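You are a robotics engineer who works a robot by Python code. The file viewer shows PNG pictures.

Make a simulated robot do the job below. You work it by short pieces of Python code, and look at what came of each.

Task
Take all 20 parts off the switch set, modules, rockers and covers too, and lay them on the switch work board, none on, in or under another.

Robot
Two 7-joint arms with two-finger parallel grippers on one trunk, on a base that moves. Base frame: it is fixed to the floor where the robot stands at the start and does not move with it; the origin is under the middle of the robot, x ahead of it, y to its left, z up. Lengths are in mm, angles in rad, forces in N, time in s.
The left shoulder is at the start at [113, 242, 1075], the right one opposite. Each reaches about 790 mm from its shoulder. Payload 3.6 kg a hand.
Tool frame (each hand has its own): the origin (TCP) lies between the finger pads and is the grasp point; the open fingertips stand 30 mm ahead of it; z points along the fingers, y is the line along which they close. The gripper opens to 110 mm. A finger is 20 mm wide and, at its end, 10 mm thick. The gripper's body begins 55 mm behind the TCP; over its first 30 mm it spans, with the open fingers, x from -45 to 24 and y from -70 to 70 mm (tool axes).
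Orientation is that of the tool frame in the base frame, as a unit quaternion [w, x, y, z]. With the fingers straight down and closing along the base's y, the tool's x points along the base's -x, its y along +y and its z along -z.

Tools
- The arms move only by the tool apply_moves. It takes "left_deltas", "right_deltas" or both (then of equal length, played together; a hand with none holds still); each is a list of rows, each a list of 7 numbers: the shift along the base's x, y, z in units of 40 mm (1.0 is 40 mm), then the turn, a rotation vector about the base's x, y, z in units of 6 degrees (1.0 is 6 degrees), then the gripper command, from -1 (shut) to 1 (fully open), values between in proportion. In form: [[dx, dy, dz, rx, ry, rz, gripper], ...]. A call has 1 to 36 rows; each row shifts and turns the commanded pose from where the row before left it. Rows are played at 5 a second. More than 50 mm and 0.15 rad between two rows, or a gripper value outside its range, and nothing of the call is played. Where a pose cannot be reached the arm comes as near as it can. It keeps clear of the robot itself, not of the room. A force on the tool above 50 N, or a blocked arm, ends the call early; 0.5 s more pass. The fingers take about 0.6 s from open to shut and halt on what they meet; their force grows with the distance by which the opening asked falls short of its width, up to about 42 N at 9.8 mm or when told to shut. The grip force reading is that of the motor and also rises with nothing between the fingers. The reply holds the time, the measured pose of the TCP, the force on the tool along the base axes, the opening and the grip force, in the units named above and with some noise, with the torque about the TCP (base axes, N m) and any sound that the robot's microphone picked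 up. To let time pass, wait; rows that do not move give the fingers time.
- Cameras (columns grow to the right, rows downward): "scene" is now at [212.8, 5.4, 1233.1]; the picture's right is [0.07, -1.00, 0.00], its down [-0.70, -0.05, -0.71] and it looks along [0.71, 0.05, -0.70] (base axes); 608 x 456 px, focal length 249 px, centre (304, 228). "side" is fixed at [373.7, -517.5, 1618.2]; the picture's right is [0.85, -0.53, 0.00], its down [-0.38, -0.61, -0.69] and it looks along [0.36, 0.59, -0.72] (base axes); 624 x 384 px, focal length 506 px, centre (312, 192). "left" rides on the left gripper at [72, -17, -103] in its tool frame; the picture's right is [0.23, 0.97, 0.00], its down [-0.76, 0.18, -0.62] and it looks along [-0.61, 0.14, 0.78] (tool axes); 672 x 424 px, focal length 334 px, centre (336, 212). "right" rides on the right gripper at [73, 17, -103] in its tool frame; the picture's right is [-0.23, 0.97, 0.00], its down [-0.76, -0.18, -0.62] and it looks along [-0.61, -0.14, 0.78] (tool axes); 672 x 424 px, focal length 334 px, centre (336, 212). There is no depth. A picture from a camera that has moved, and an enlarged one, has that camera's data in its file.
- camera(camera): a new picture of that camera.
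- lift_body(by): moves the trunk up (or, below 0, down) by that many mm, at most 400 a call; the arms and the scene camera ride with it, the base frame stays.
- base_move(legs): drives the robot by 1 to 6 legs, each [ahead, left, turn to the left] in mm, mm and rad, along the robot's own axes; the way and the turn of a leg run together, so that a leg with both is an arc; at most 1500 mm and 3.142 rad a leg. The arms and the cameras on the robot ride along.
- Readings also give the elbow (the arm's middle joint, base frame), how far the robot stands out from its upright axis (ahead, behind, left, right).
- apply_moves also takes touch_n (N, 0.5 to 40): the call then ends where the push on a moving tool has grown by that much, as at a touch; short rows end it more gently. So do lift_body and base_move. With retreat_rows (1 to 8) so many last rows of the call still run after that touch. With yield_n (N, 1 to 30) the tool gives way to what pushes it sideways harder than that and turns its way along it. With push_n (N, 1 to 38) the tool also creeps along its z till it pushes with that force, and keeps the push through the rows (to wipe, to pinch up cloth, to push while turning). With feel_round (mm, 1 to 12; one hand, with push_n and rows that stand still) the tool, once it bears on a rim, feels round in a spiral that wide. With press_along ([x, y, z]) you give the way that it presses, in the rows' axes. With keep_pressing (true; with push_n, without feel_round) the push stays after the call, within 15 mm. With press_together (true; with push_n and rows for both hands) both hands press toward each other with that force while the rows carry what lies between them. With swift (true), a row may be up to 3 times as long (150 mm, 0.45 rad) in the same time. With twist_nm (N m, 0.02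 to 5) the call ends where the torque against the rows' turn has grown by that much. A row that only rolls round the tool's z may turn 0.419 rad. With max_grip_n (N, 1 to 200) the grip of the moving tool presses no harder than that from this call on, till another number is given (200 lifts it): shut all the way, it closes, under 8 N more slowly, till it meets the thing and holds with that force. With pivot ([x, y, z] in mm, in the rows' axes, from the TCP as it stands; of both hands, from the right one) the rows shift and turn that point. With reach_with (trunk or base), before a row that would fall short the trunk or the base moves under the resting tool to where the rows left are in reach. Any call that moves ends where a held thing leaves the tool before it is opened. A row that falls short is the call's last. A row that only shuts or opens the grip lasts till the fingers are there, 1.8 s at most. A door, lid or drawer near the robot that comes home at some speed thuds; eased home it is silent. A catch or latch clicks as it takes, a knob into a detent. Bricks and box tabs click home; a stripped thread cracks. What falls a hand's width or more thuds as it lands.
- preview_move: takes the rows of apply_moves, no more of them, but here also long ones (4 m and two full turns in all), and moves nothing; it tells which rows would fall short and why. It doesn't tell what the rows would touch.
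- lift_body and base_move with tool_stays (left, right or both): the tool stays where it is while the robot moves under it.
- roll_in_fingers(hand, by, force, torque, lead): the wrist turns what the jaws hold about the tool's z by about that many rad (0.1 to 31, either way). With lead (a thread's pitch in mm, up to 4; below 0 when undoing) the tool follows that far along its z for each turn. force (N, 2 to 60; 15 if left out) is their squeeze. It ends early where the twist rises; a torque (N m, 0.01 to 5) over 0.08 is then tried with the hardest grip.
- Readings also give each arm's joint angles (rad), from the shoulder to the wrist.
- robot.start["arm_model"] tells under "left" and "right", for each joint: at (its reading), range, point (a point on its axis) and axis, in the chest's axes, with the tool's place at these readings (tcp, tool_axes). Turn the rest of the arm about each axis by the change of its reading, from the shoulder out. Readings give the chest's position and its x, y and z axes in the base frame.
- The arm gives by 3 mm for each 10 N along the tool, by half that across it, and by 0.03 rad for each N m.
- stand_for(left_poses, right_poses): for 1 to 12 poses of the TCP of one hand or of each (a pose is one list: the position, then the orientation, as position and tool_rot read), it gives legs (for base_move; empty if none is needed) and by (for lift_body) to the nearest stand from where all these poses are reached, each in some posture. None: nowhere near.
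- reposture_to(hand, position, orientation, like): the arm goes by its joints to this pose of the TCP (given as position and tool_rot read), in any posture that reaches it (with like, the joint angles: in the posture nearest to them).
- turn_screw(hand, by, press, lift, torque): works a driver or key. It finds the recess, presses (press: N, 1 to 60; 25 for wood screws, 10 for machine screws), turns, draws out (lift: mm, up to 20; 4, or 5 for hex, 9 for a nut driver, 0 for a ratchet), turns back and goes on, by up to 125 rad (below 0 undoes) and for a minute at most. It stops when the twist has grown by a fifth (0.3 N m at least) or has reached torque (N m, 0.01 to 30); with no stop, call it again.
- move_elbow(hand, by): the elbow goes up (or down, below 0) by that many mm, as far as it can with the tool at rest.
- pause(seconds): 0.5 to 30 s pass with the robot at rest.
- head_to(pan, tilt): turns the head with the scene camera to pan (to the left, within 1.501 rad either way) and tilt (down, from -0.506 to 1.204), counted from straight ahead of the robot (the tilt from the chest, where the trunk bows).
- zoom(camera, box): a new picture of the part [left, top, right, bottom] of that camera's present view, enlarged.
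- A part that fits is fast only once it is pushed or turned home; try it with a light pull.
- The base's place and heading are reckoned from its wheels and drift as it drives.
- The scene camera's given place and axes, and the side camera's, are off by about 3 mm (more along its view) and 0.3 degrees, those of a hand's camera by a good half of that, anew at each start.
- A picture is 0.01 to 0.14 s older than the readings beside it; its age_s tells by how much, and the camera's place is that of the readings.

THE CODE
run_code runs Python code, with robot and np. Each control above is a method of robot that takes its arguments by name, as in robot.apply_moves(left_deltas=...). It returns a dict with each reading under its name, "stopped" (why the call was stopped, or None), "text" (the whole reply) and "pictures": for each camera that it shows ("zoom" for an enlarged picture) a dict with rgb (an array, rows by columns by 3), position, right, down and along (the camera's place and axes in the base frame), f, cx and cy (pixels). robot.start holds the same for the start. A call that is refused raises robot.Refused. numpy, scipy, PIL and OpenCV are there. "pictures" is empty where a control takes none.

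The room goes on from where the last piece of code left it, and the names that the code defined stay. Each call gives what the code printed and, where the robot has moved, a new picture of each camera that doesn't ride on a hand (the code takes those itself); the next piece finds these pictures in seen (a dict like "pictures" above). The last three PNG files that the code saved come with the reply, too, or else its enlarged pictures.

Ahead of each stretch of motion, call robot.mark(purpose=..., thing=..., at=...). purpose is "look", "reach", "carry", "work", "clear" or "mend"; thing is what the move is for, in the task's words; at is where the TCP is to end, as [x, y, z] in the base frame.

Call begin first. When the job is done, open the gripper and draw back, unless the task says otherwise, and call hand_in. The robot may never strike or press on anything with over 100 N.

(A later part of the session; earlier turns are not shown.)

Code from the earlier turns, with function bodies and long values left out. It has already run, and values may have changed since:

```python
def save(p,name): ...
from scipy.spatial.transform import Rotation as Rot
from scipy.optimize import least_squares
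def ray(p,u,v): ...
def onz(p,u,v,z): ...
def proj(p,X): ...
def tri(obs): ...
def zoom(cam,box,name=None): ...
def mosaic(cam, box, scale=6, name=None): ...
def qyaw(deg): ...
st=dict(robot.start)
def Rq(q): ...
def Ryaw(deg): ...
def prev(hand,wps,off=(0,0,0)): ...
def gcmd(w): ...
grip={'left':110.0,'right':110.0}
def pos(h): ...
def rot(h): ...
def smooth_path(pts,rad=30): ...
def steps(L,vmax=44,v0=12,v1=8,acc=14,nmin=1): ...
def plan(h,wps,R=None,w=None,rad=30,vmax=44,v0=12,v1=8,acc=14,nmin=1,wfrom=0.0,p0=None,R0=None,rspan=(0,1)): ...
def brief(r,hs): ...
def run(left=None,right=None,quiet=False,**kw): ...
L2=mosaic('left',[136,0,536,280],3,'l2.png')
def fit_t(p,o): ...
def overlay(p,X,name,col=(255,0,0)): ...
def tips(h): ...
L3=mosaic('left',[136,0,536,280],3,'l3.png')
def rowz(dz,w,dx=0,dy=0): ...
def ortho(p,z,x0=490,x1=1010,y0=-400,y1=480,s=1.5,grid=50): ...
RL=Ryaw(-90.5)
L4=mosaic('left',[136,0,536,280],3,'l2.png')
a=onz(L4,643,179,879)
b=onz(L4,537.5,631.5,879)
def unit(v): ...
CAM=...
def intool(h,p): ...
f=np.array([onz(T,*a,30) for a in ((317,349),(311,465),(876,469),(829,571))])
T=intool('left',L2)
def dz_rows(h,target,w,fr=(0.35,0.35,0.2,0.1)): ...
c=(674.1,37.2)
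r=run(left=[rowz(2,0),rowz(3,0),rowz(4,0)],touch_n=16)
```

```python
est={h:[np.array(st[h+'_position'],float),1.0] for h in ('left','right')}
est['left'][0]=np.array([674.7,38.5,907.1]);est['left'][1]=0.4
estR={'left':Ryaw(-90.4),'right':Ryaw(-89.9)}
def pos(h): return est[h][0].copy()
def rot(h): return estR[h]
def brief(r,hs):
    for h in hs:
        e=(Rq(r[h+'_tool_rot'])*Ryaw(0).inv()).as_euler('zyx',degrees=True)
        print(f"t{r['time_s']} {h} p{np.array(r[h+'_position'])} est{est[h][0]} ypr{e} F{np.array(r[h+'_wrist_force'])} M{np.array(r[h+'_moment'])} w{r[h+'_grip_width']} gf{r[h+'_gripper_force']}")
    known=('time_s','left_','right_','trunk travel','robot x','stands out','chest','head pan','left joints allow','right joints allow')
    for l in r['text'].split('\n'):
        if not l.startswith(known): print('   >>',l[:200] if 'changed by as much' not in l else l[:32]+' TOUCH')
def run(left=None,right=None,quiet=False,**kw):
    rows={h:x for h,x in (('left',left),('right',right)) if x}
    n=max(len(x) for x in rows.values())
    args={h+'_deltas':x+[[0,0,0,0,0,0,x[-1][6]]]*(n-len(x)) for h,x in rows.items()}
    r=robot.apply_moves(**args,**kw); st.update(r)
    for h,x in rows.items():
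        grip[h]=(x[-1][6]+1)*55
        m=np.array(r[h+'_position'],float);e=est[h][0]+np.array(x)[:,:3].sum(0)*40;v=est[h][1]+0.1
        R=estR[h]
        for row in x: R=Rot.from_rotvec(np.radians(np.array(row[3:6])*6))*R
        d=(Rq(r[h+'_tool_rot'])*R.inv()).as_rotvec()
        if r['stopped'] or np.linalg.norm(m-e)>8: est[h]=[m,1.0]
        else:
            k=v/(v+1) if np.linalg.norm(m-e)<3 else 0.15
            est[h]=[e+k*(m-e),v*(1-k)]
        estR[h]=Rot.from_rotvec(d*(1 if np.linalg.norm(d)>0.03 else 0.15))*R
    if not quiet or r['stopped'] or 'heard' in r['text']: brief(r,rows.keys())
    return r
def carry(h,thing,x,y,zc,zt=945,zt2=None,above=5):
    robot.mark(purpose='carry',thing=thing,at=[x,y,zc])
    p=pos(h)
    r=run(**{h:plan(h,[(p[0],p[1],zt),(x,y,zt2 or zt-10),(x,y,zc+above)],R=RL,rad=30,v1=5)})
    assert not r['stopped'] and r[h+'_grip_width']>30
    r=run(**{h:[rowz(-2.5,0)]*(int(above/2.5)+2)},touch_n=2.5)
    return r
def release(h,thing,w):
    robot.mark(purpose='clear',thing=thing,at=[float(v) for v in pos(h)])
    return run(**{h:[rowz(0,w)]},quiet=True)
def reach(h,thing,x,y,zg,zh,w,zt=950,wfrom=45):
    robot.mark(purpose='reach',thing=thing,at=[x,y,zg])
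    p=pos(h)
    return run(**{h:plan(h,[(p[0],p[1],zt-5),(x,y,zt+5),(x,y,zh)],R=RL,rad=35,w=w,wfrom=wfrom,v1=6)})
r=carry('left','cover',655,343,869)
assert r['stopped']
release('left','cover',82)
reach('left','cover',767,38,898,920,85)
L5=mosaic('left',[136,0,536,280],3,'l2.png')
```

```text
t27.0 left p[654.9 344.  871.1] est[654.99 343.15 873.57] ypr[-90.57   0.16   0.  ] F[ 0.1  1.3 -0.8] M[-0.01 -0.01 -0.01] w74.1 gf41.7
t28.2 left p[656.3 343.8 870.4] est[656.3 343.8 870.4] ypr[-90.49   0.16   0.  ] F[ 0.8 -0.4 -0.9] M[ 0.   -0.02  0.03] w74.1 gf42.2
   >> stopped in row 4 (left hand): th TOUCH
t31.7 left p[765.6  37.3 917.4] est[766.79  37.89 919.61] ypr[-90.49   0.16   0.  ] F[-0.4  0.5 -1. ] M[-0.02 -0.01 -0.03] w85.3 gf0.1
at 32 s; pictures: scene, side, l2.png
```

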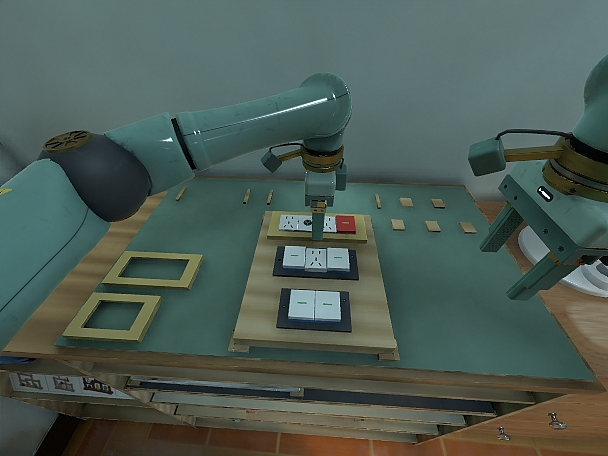

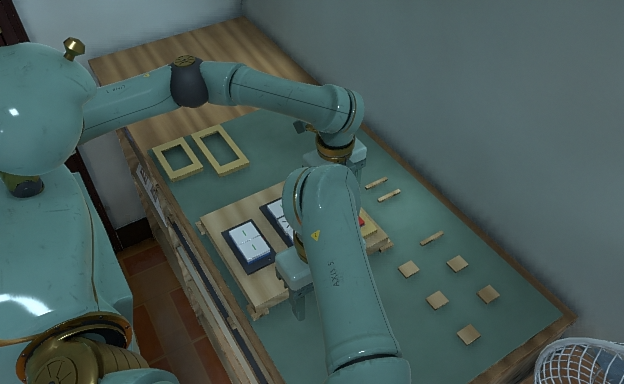

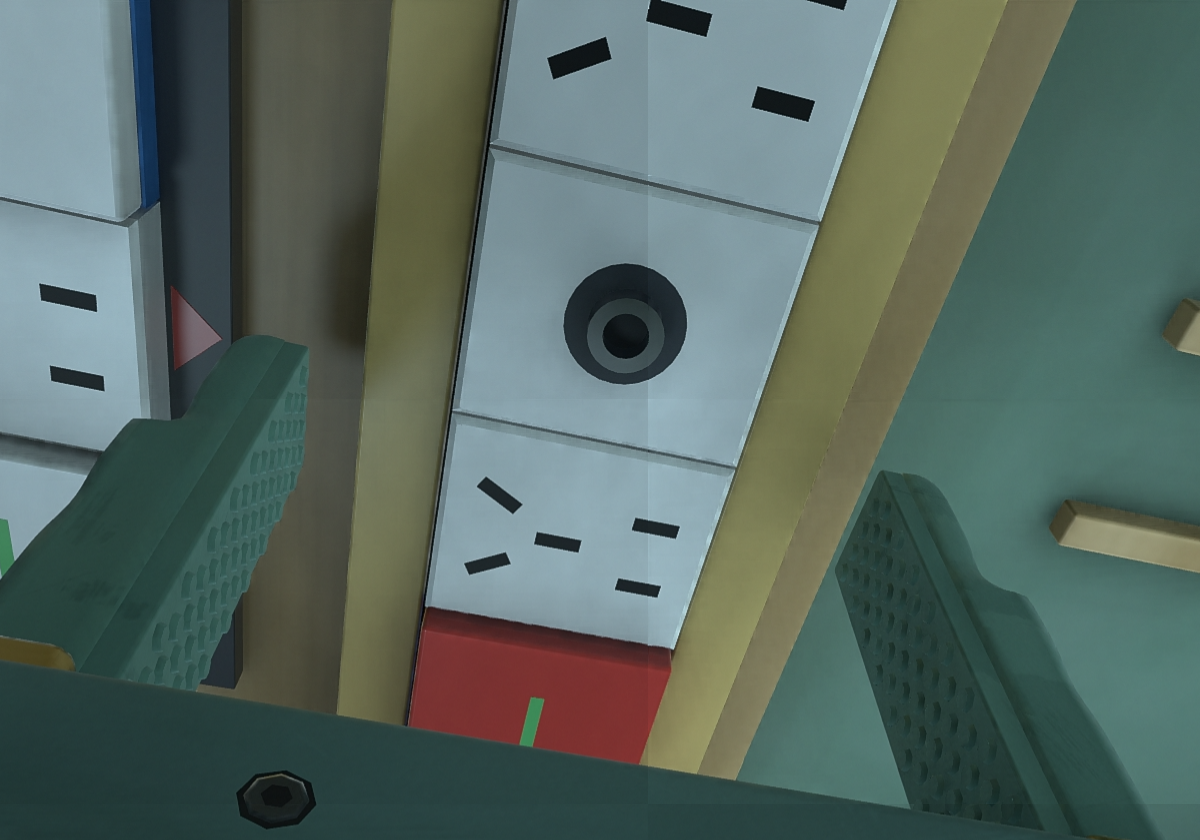

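```python
T=intool('left',L5)
for zt in (917.4,919.6):
    a,b=onz(T,360,420,zt-870),onz(T,841,420,zt-870);print(a,b,b[1]-a[1],(a[1]+b[1])/2,onz(T,453,411,zt-874.5),onz(T,735,467,zt-874.5),onz(T,625.5,323.5,zt-875),onz(T,242,250,zt-858))
```

```text
[ -8.9 -38.3  47.4] [ 9.   38.29 47.4 ] 76.59096332579934 -0.0027195102170693985 [ -1.56 -23.51  42.9 ] [-0.95 22.86 42.9 ] [18.51 -0.51 42.4 ] [  9.95 -60.62  59.4 ]
[-10.09 -38.61  49.6 ] [ 8.07 39.1  49.6 ] 77.7113098638097 0.2459109224792293 [ -2.68 -23.61  45.1 ] [-2.05 23.46 45.1 ] [17.7  -0.26 44.6 ] [  9.1  -61.21  61.6 ]
at 32 s; pictures: none, as the robot has not moved
```

```python
est['left'][0][2]=918.0
p=pos('left');c=(p[0]+1.1,p[1])
r=run(left=dz_rows('left',(c[0],c[1],898.5),85),touch_n=4)
assert not r['stopped']
r=run(left=[rowz(0,0)])
robot.mark(purpose='work',thing='cover',at=[c[0],c[1],908])
r=run(left=[rowz(2,0),rowz(3,0),rowz(4,0)],touch_n=16)
z=zoom('scene',[220,200,410,370],'a.png')
assert not r['stopped'] and abs(r['left_wrist_force'][2])<4
r=carry('left','cover',750,323,869)
```

```text
t33.0 left p[765.8  37.5 899.2] est[767.08  37.74 898.77] ypr[-90.49   0.16   0.  ] F[ 1.1 -0.9 -0.2] M[ 0.02  0.01 -0.03] w85.3 gf0.0
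t34.0 left p[765.3  37.3 899.1] est[766.5   37.6  898.88] ypr[-90.49   0.32   0.  ] F[-0.9  0.9  0.1] M[-0.03  0.34 -0.02] w74.5 gf42.2
t35.0 left p[766.3  36.6 908.3] est[766.44  37.3  908.  ] ypr[-90.49  -0.16  -0.16] F[-1.   0.3 -0.7] M[-0.01 -0.02  0.01] w74.5 gf41.9
   >> heard: pop
t37.8 left p[748.1 323.7 875.7] est[749.46 323.2  874.49] ypr[-90.49   0.16  -0.16] F[ 0.7  0.1 -1.1] M[ 0.   -0.01 -0.03] w74.5 gf42.4
t39.0 left p[749.8 322.1 871.3] est[749.8 322.1 871.3] ypr[-90.49   0.16  -0.16] F[ 0.3  0.5 -0.1] M[0.   0.   0.03] w74.5 gf41.6
   >> stopped in row 4 (left hand): th TOUCH
at 39 s; pictures: scene, side, a.png
```

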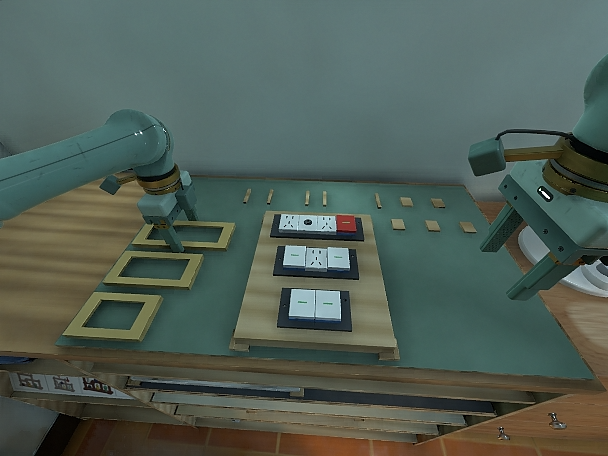

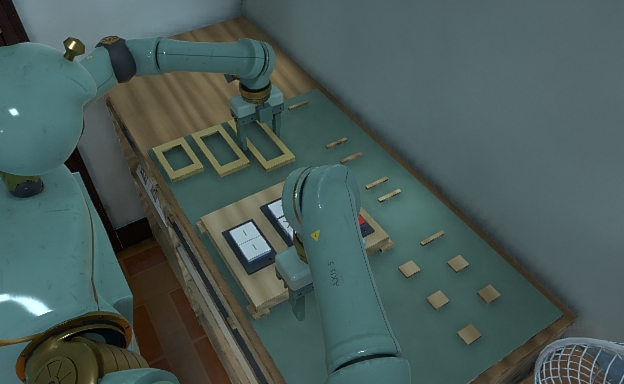

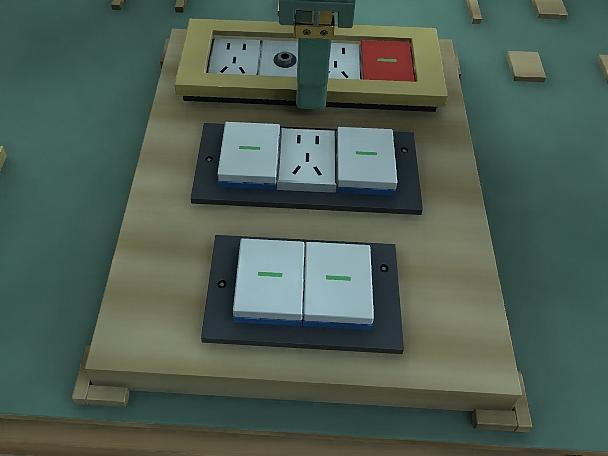

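```python
S4=mosaic('scene',[255,205,375,340],8,'s3.png')
D4=mosaic('side',[210,205,290,285],8,'d1.png')
R2=robot.camera(camera='right')['pictures']['right'];save(R2,'r.png')
print(S4['position'],st['chest position'])
```

```text
[ 386.9   44.7 1234.7] [267.5, 39.4, 1080.5]
at 39 s; pictures: s3.png, d1.png, r.png
```

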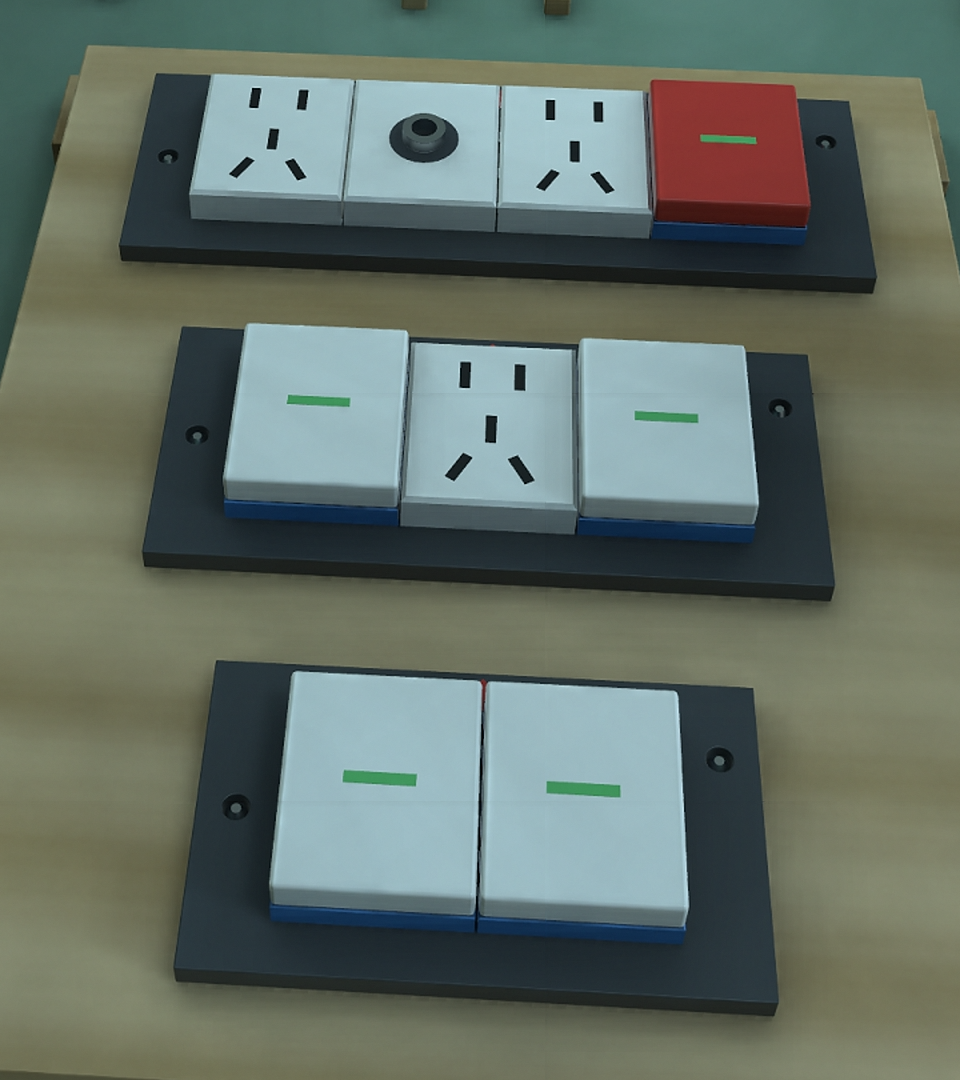

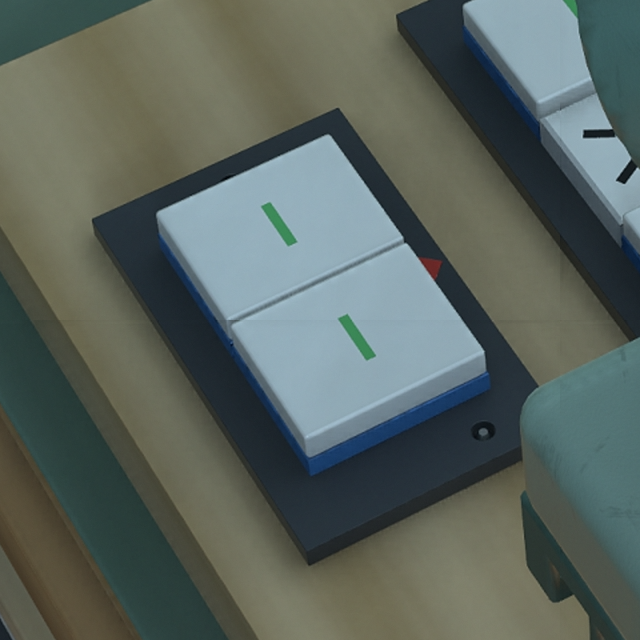

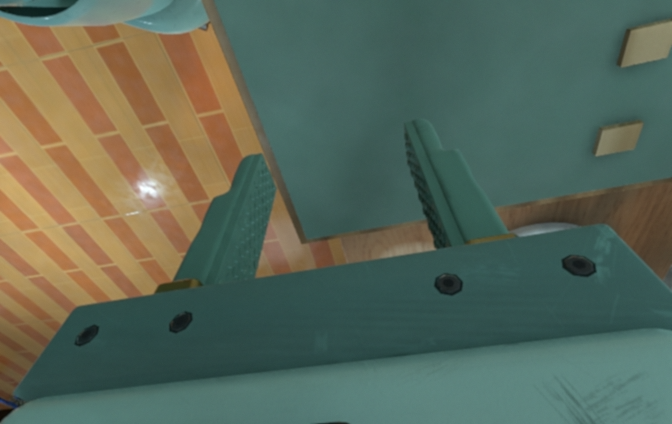

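```python
def zat(p,u,v,xy):
    o,d=ray(p,u,v);t=((np.array(xy[:2])-o[:2])@d[:2])/(d[:2]@d[:2]);return o[2]+t*d[2]
X=onz(D4,304,440,878.5);print(X,[zat(D4,*a,X) for a in ((308,458),(310,475))])
X=onz(S4,583,905,878.5);print(X,[zat(S4,*a,X) for a in ((582,921),(581,938))])
for k,a,b in (('frame NR top',(778,1003),(307,550)),('frame NR bot',(775,1016),(310,565)),('frame NL top',(174,968),(92,220)),('frame FL top',(216,660),(338,107)),('blue NR bot',(684,942),(310,475)),('blue NR top',(686,926),(308,458)),('rk2',(583.5,789),(357,337)),('rk1',(380,778),(279.5,224))): print(k,*tri([(S4,*a),(D4,*b)]))
for a in ((143,552),(834,586),(182,327),(808,355),(120,245),(877,278),(156,73),(849,101)): print(onz(S4,*a,864))
print('R2 mat NR',onz(R2,302,241,830),'pad',onz(R2,619,66,836),onz(R2,595,156,836))
print(prev('right',[((583,21,950),RL),((583,21,905),RL),((768,100,950),RL),((768,100,900),RL),((768,-325,930),RL),((768,-325,866),RL),((634,-325,866),RL),((556,-325,866),RL),((556,-200,866),RL)]))
```

```text
[560.65   2.21 878.5 ] [np.float64(871.5950804388968), np.float64(865.1173295448654)]
[559.91  20.78 878.5 ] [np.float64(872.0430378216588), np.float64(865.0164195923112)]
frame NR top [550.27 -16.28 865.45] [0.62, 0.62]
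frame NR bot [550.31 -16.47 859.76] [0.67, 0.67]
frame NL top [550.02  97.45 863.37] [0.53, 0.53]
frame FL top [616.79  98.16 863.71] [0.24, 0.24]
blue NR bot [560.03   0.9  866.65] [0.38, 0.38]
blue NR top [560.28   1.14 872.74] [0.35, 0.35]
rk2 [583.45  20.84 879.48] [0.39, 0.39]
rk1 [583.46  60.54 878.87] [0.41, 0.41]
[642.79 117.93 864.  ]
[644.22 -35.41 864.  ]
[709.82 118.81 864.  ]
[711.19 -35.09 864.  ]
[736.64 138.77 864.  ]
[738.21 -54.61 864.  ]
[803.81 139.73 864.  ]
[805.22 -53.91 864.  ]
R2 mat NR [ 507.75 -371.02  830.  ] pad [ 807.77 -239.56  836.  ] [ 809.08 -322.07  836.  ]
every row is in reach
at 39 s; pictures: scene, side
```

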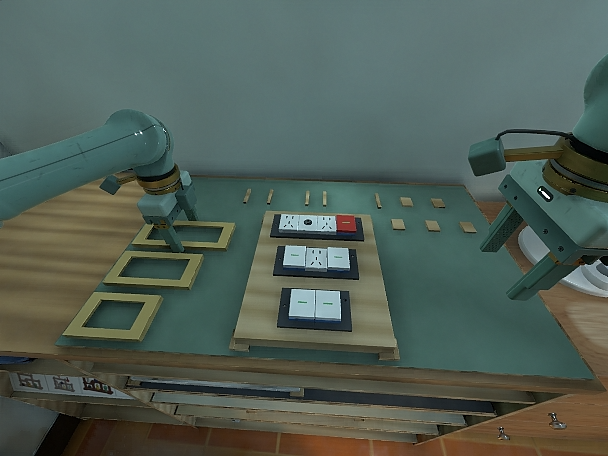

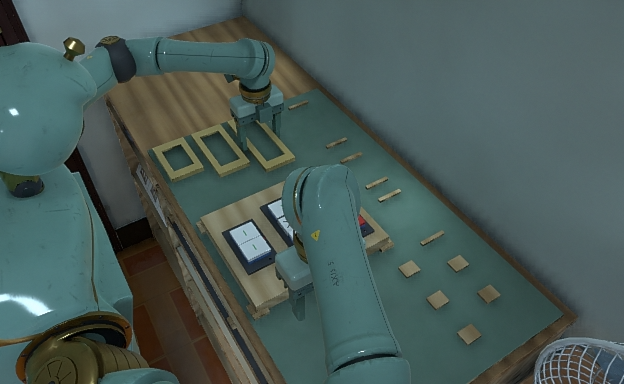

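```python
L6=mosaic('left',[196,80,476,230],4.5,'l2.png')
D5=zoom('side',[215,100,305,170],'b.png')
S5=zoom('scene',[135,195,225,262],'a.png')
```

```text
at 39 s; pictures: l2.png, b.png, a.png
```

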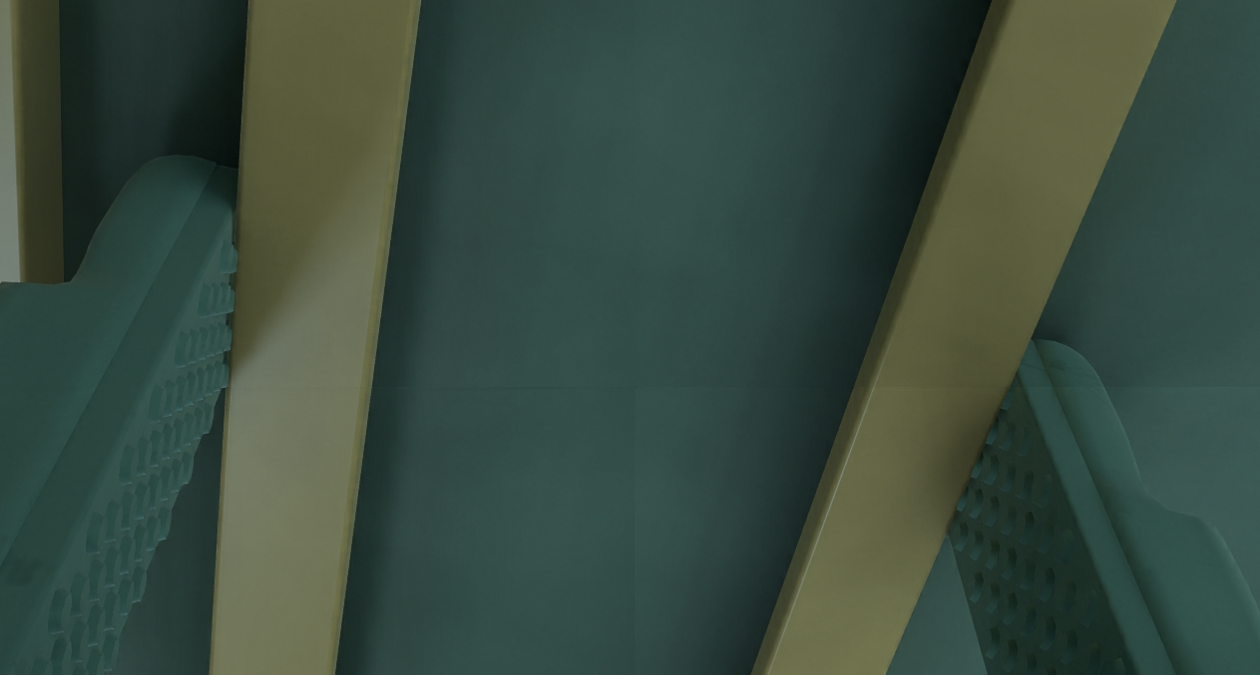

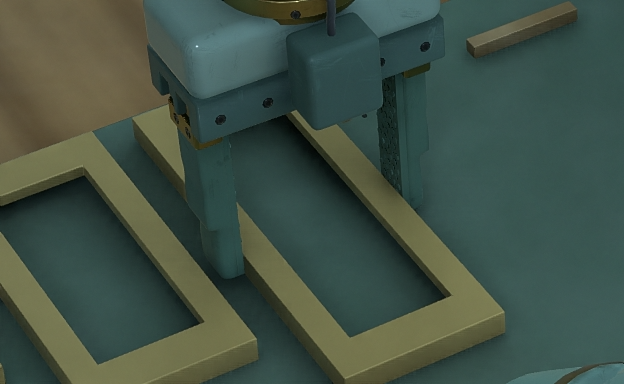

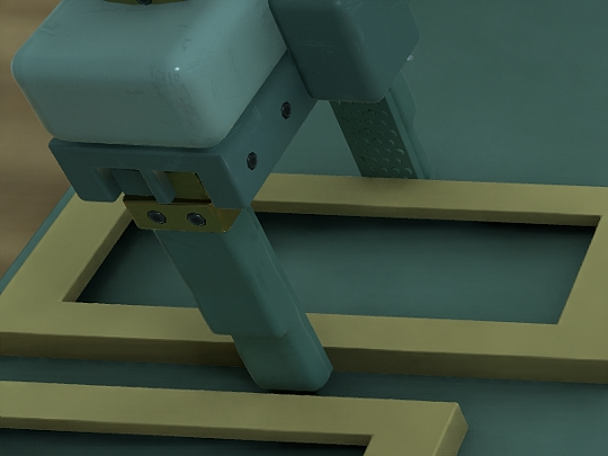

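```python
release('left','cover',82)
pl=pos('left')
rr=plan('right',[(768,20,965),(768,20,928)],R=RL,w=56,rad=35,v1=6)
ll=plan('left',[(pl[0],pl[1],965)],R=RL,v0=8)
print(robot.preview_move(right_deltas=rr)['text'])
robot.mark(purpose='reach',thing='module',at=[768,20,904])
r=run(left=ll,right=rr)
R3=mosaic('right',[136,0,536,280],3,'r.png')
```

```text
every row is in reach
t42.5 left p[750.6 322.  966.3] est[749.78 322.45 965.5 ] ypr[-90.49   0.    -0.  ] F[-0.2  0.2 -0.1] M[-0.02  0.01 -0.03] w81.5 gf0.1
t42.5 right p[769.3  19.5 931. ] est[768.19  19.93 928.45] ypr[-90.32   0.16   0.  ] F[ 0.7 -0.5  0.4] M[-0.01  0.   -0.01] w56.2 gf0.0
at 42 s; pictures: scene, side, r.png
```

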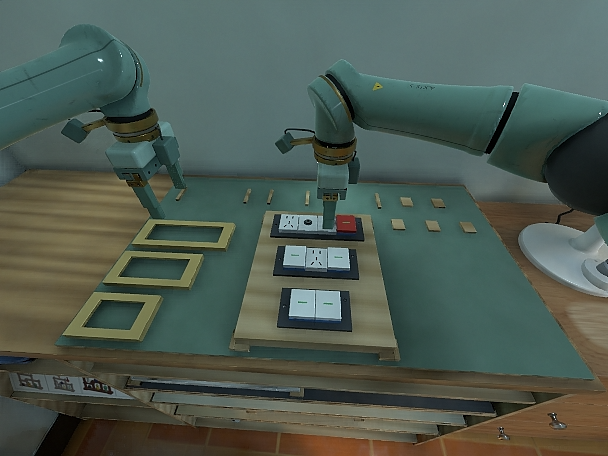

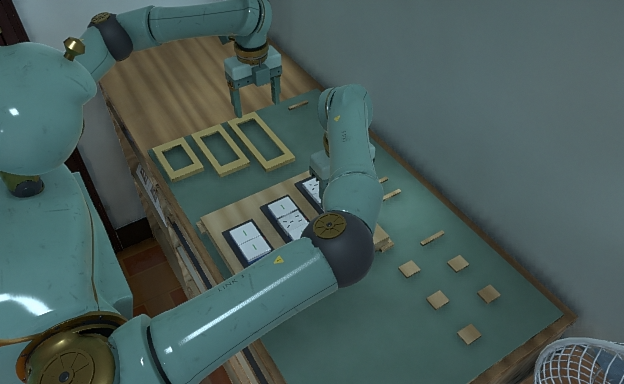

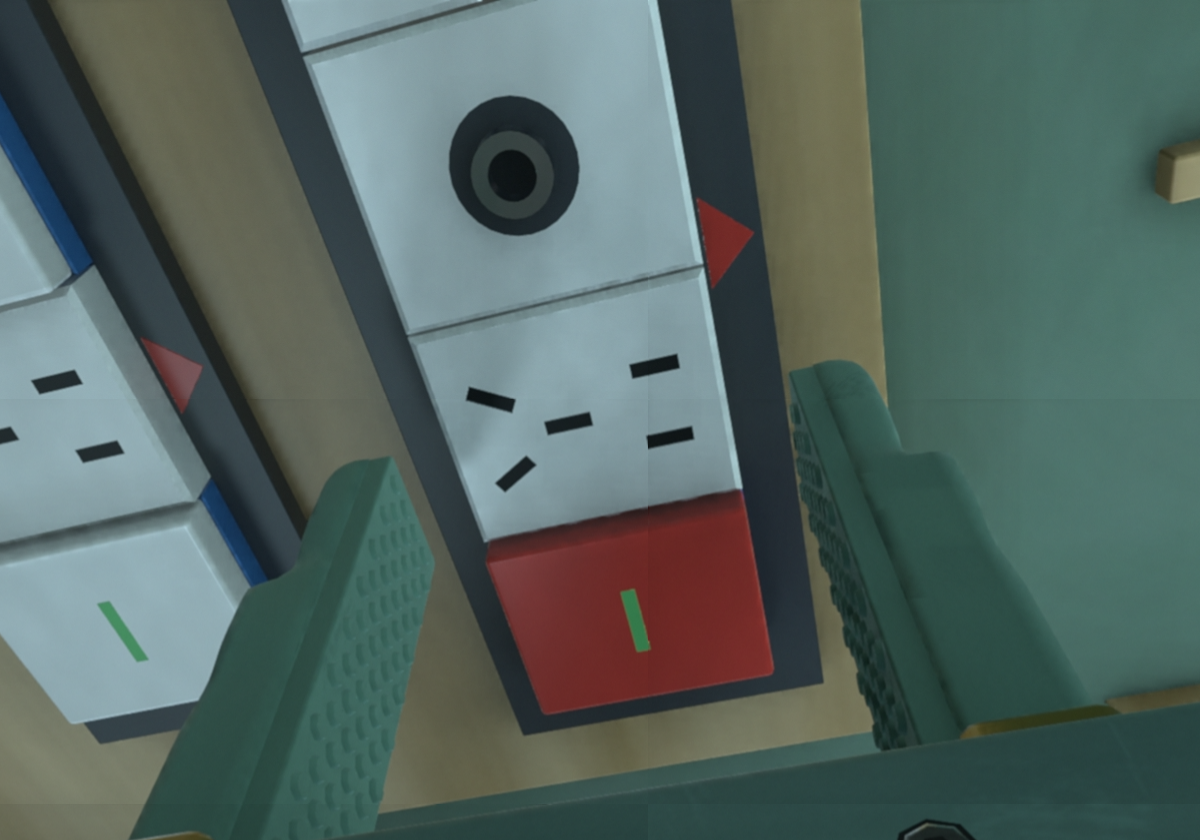

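```python
T=intool('right',R3)
f=np.array([onz(T,*a,30) for a in ((390,457),(435,562),(791,371))]);print(f)
# model points relative to module C3 top-of-base centre: (dx, dy, height)
def fit_rel(T,M,U,yaw=True):
    M=np.array(M,float);U=np.array(U,float)
    def res(t):
        Q=Rot.from_euler('z',t[3]).apply(M)
        X=np.stack([Q[:,1]+t[1],Q[:,0]+t[0],t[2]-Q[:,2]],1)
        return np.r_[(proj(T,X)-U).ravel(),t[3]*(1 if yaw else 1e4)]
    s=least_squares(res,[0,0,60,0]);return s.x[:3],np.degrees(s.x[3]),np.abs(s.fun).max()
print(fit_rel(T,[(0,40,16.7),(0,-40,20.7),(-93.2,-20,20.7),(-2.7,0,16.7),(33.5,-77,6.5),(-33.5,-77,6.5),(-59.7,-57,6.5)],[(514,165.5),(635.5,620.5),(123,631),(568.5,423.5),(823,682),(524,736),(101,744)]))
```

```text
[[  9.65 -29.6   30.  ]
 [ -9.73 -29.23  30.  ]
 [  9.65  29.82  30.  ]]
(array([-4.2 ,  4.66, 54.66]), np.float64(-4.212877895501784), np.float64(225.17694263278918))
at 42 s; pictures: none, as the robot has not moved
```

```python
print(fit_rel(T,[(0,40,16.7),(0,-40,20.7),(-93.2,-20,20.7),(-2.7,0,16.7),(33.5,-77,6.5),(-33.5,-77,6.5),(-126.7,-57,6.5)],[(514,165.5),(635.5,620.5),(123,631),(568.5,423.5),(823,682),(524,736),(101,744)]))
print(R3['f'],R3['cx'],R3['cy'],Rq(st['right_tool_rot']).inv().apply([R3['right'],R3['along'],R3['position']-st['right_position']]))
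T5=intool('left',L5)
print(fit_rel(T5,[(0,20,16.7),(-2.7,-20,16.7),(-2.7,60,16.7),(-59.7,-77,6.5),(-23.3,0,15.7),(23.3,0,15.7)],[(625.5,323.5),(557.5,542),(679,17),(229,686),(453,411),(735,467)]))
```

```text
(array([-2.63,  0.31, 65.34]), np.float64(0.4401877060719172), np.float64(3.0921934235386175))
1003.1999999999999 600.0 636.0 [[  -0.23    0.97   -0.  ]
 [  -0.61   -0.14    0.78]
 [  71.8    18.1  -104.15]]
(array([-0.36, -2.  , 59.91]), np.float64(0.12342272720042897), np.float64(3.632372588603687))
at 42 s; pictures: none, as the robot has not moved
```

```python
est['right'][0][2]=930
p=pos('right');c=(p[0]-2.7,p[1]+0.3)
r=run(right=plan('right',[(c[0],c[1],921),(c[0],c[1],897)],R=RL,w=52.5,rad=3,vmax=5,v0=5,v1=2,acc=0.7),touch_n=2.5)
R4=mosaic('right',[136,0,536,280],3,'r.png')
z=zoom('scene',[280,190,380,265],'a.png')
```

```text
t44.6 right p[765.8  19.8 903.4] est[765.8  19.8 903.4] ypr[-90.32   0.16  -0.16] F[ 0.2  0.  -0.6] M[0.03 0.   0.  ] w52.1 gf0.0
   >> stopped in row 8 (right hand): t TOUCH
at 45 s; pictures: scene, side, r.png, a.png
```

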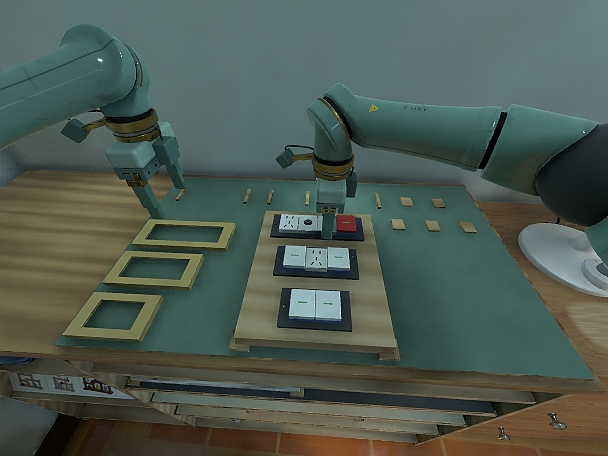

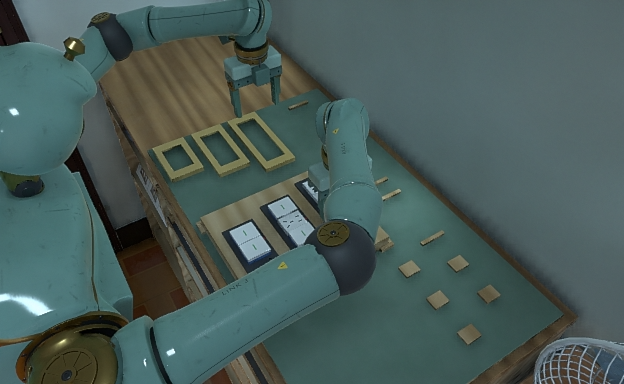

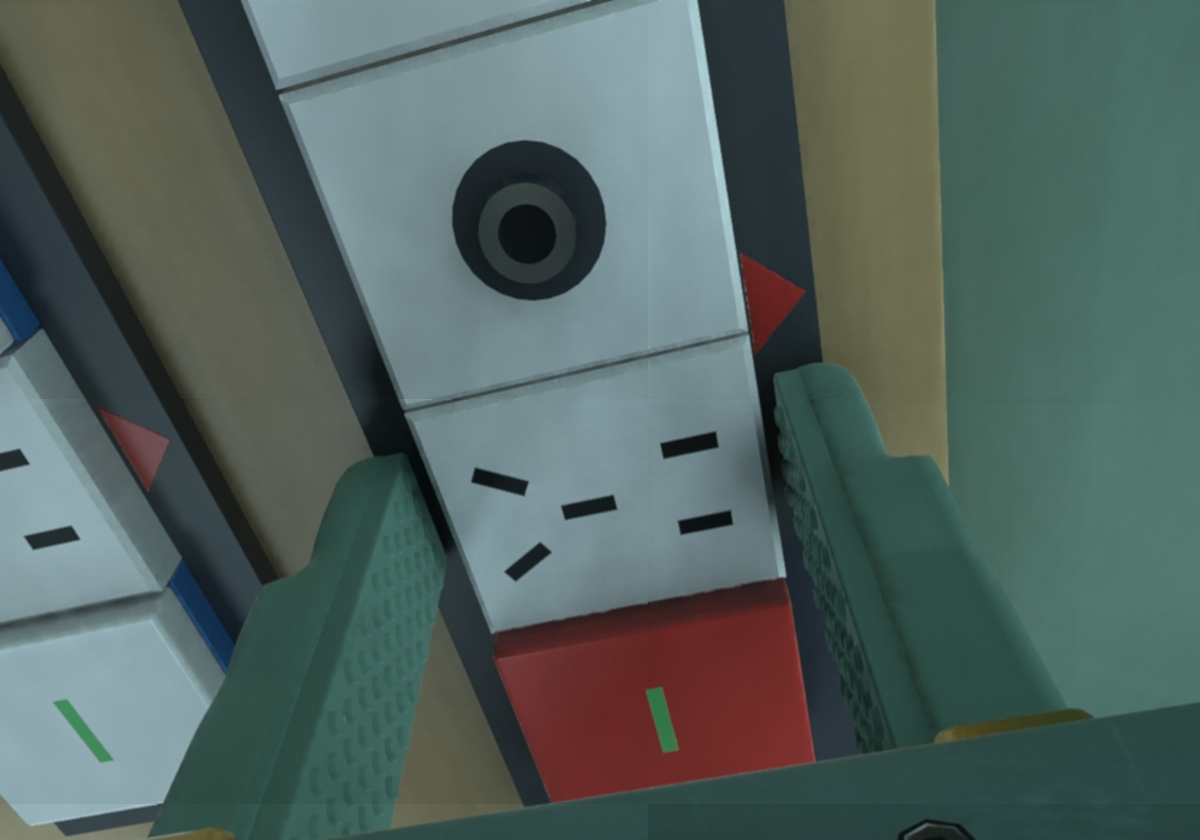

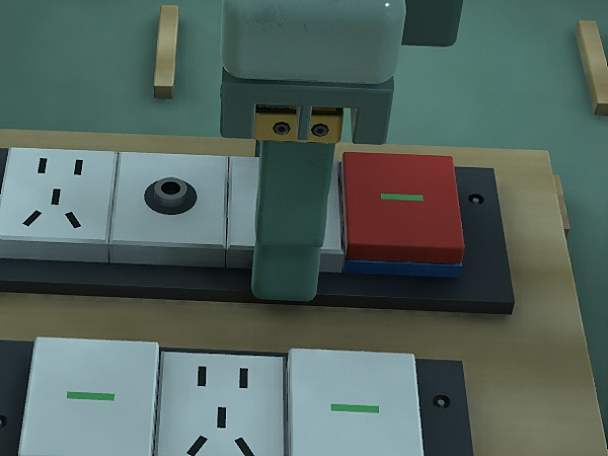

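```python
r=run(right=[rowz(0.7,0)]*1+[rowz(0,0)])
p=pos('right')
robot.mark(purpose='work',thing='module',at=[float(p[0]),float(p[1]),912])
r=run(right=[rowz(2,0)]*3,touch_n=16)
z=zoom('scene',[262,185,372,267],'a.png')
R5=mosaic('right',[136,0,536,280],3,'r.png')
```

```text
t45.5 right p[765.9  20.1 903.1] est[765.85  19.96 903.58] ypr[-90.32  -0.08  -0.24] F[ 1.6 -0.7 -0.7] M[-0.01 -0.02  0.03] w44.9 gf41.6
   >> heard: pop
t46.5 right p[764.3  20.6 908.6] est[765.26  20.2  909.2 ] ypr[-90.32  -0.08  -0.24] F[ 1.4  0.  -0.9] M[ 0.02 -0.05 -0.01] w44.9 gf41.7
at 47 s; pictures: scene, side, a.png, r.png
```

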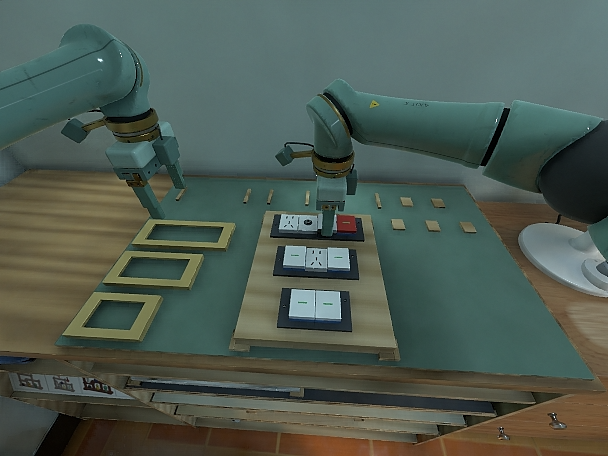

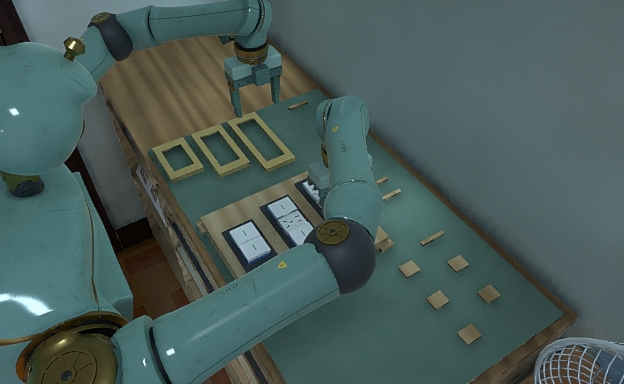

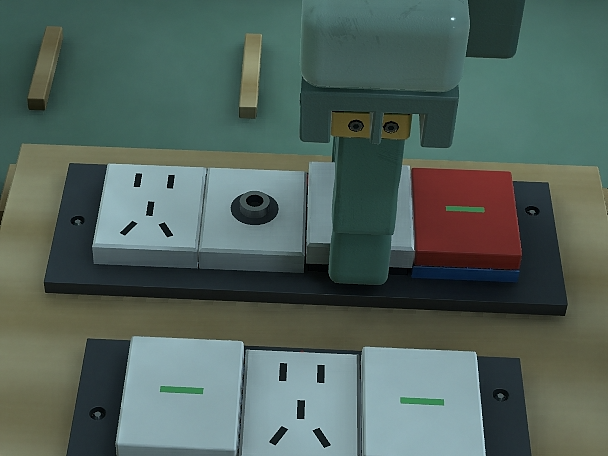

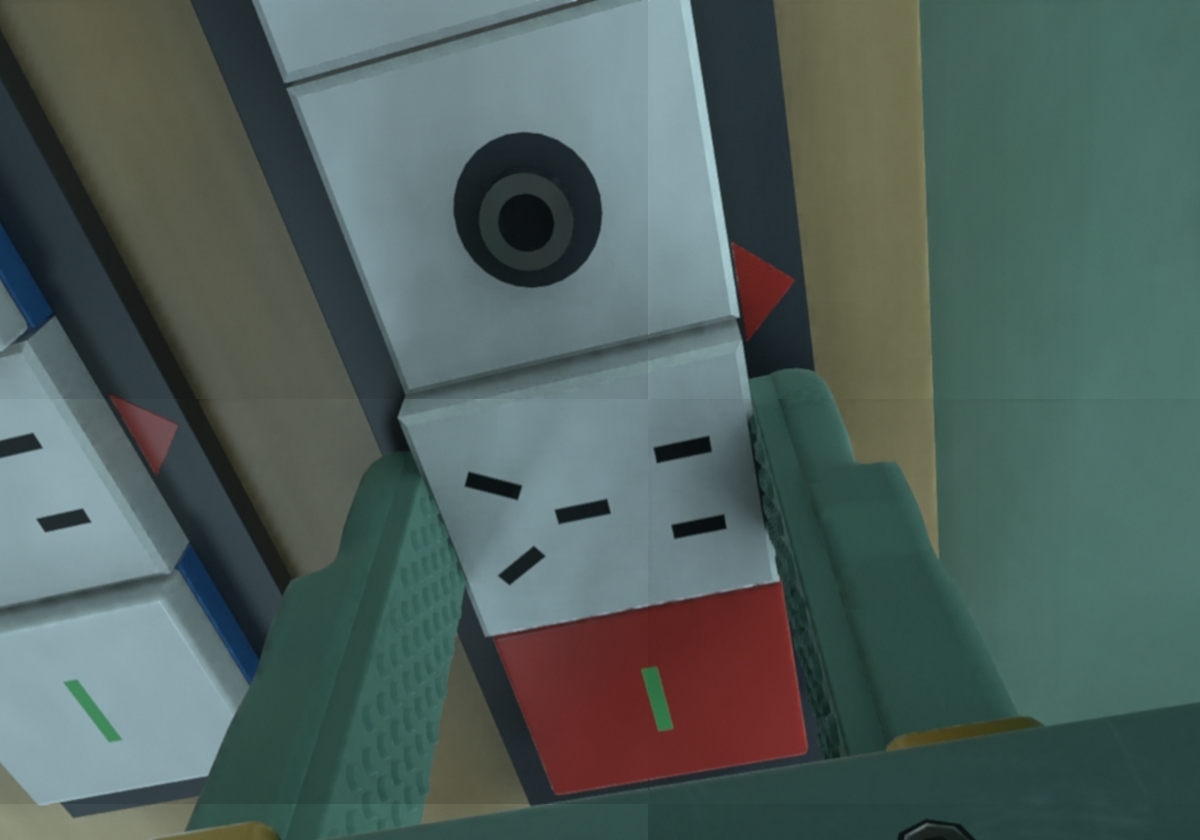

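```python
robot.mark(purpose='carry',thing='module',at=[766,-326,885])
p=pos('right')
up=[rowz(d,0) for d in (5,7,9,11)]
p1=p+[0,0,32]
r=run(right=up+plan('right',[(p[0],p[1],975),(766,-326,960),(766,-326,908)],R=RL,p0=p1,v0=18,rad=28,v1=6))
z=mosaic('scene',[262,185,372,267],8,'a.png')
S6=mosaic('scene',[440,175,550,275],7,'b.png')
D6=mosaic('side',[385,270,510,380],6,'c.png')
```

```text
t50.2 right p[ 765.8 -327.2  907.6] est[ 765.93 -326.39  907.87] ypr[-90.32   0.08   0.08] F[ 0.4 -0.5  1. ] M[-0.02 -0.03  0.  ] w44.9 gf42.2
at 50 s; pictures: scene, side, a.png, b.png, c.png
```

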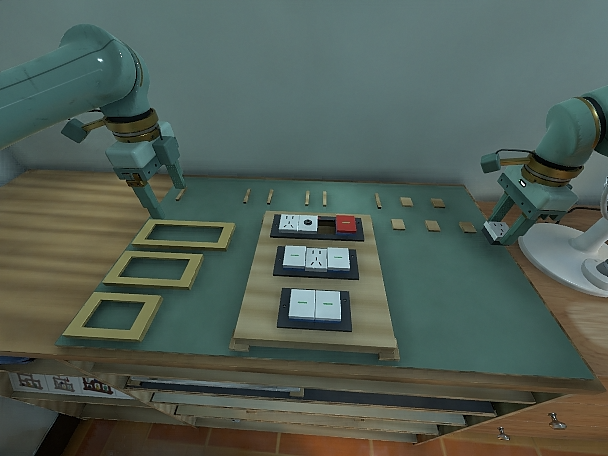

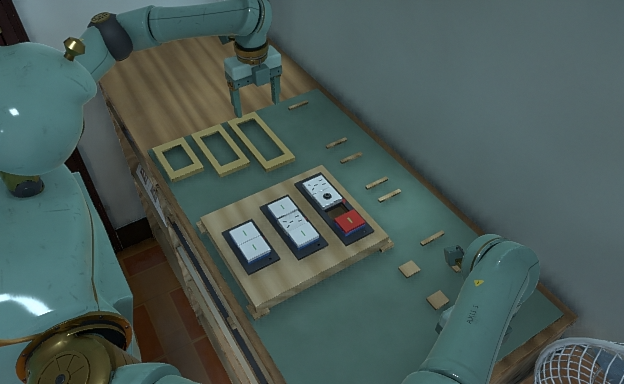

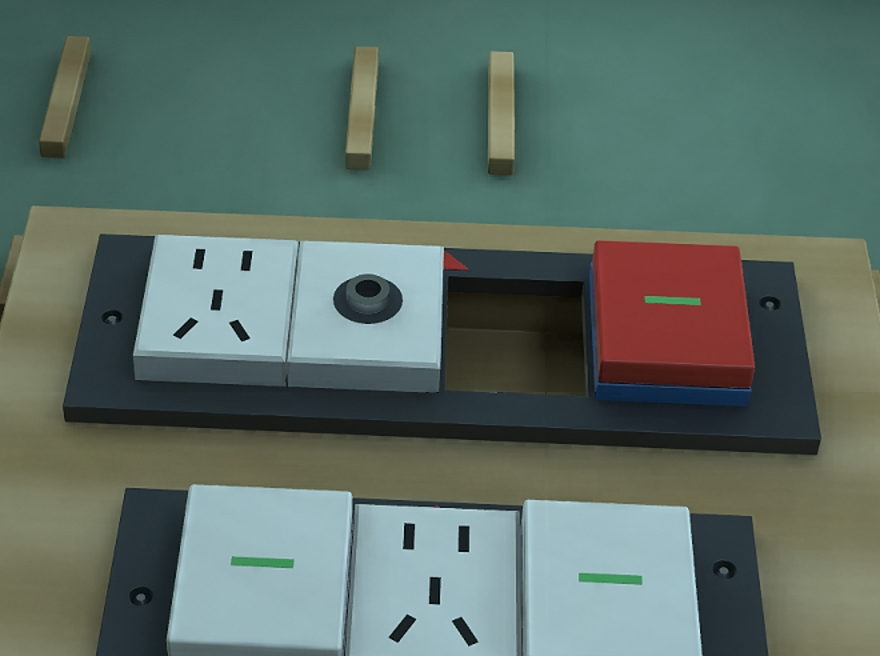

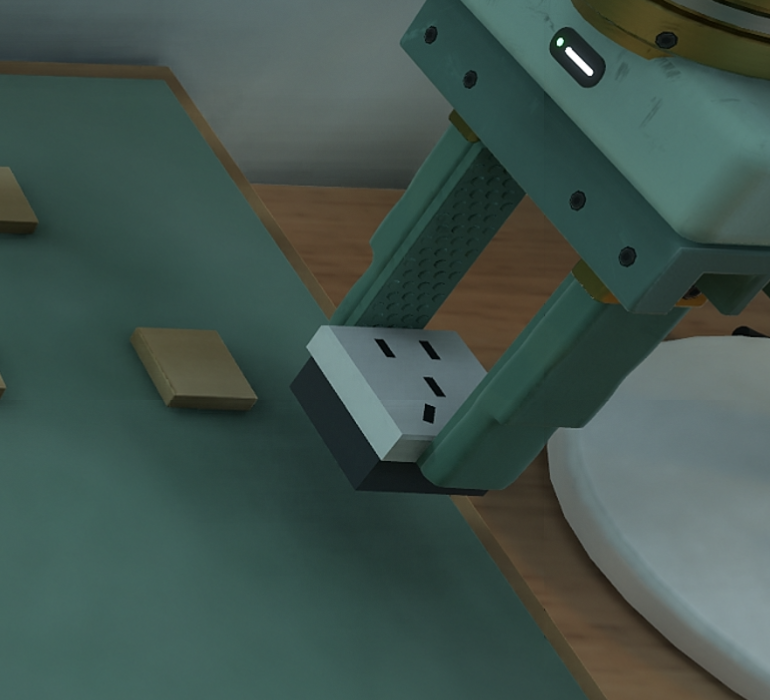

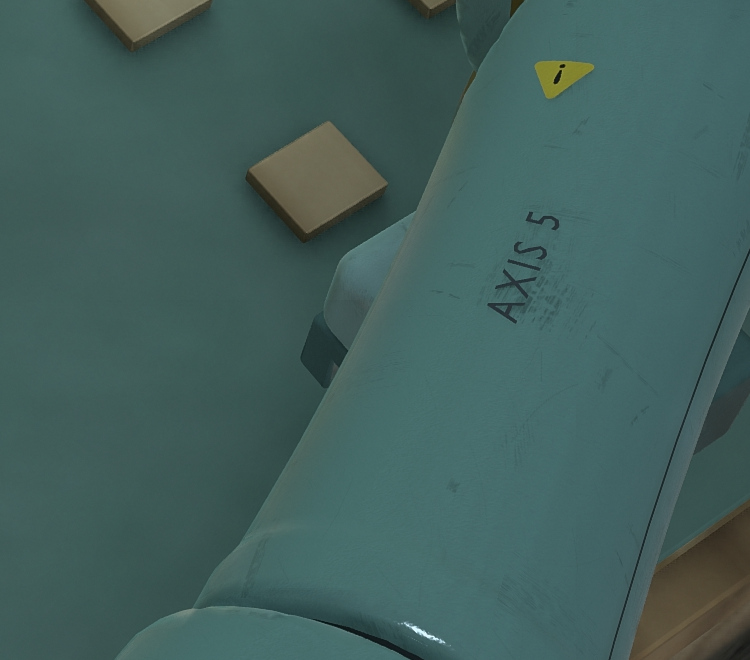

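```python
r=run(right=[rowz(-5,0)]*3+[rowz(-2.5,0)]*6,touch_n=2.5)
print(st['right_elbow'],st['right_joint angles'])
S0=robot.start['pictures']['scene'];D0=robot.start['pictures']['side']
Sn=robot.camera(camera='scene')['pictures']['scene']
print([onz(Sn,*a,830) for a in ((520,240),(545,223),(580,290))])
for zz in (950,1000,1050,1100,1150): print(zz,onz(D0,536,375,zz),onz(D0,560,345,zz),onz(D0,600,340,zz),'|',onz(Sn,603,200,zz))
z=zoom('scene',[470,130,608,240],'a.png')
z=zoom('side',[480,290,624,384],'b.png')
```

```text
t52.3 right p[ 764.8 -327.1  885.1] est[ 764.8 -327.1  885.1] ypr[-90.32   0.08   0.08] F[0.  0.4 0.5] M[0.02 0.02 0.02] w44.9 gf42.2
   >> stopped in row 8 (right hand): t TOUCH
[498.1, -434.2, 1110.9] [2.042, 0.916, -1.899, 1.421, -1.944, 1.719, -1.618]
[array([ 793.14, -406.47,  830.  ]), array([ 854.16, -495.69,  830.  ]), array([ 669.74, -448.04,  830.  ])]
950 [ 788.6  -426.23  950.  ] [ 852.05 -414.03  950.  ] [ 906.94 -439.01  950.  ] | [ 787.48 -480.54  950.  ]
1000 [ 757.56 -433.06 1000.  ] [ 816.26 -421.78 1000.  ] [ 867.04 -444.89 1000.  ] | [ 717.14 -388.29 1000.  ]
1050 [ 726.51 -439.89 1050.  ] [ 780.47 -429.52 1050.  ] [ 827.13 -450.76 1050.  ] | [ 646.81 -296.05 1050.  ]
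1100 [ 695.46 -446.72 1100.  ] [ 744.67 -437.26 1100.  ] [ 787.23 -456.63 1100.  ] | [ 576.48 -203.8  1100.  ]
1150 [ 664.42 -453.55 1150.  ] [ 708.88 -445.   1150.  ] [ 747.33 -462.51 1150.  ] | [ 506.14 -111.56 1150.  ]
at 52 s; pictures: scene, side, a.png, b.png
```

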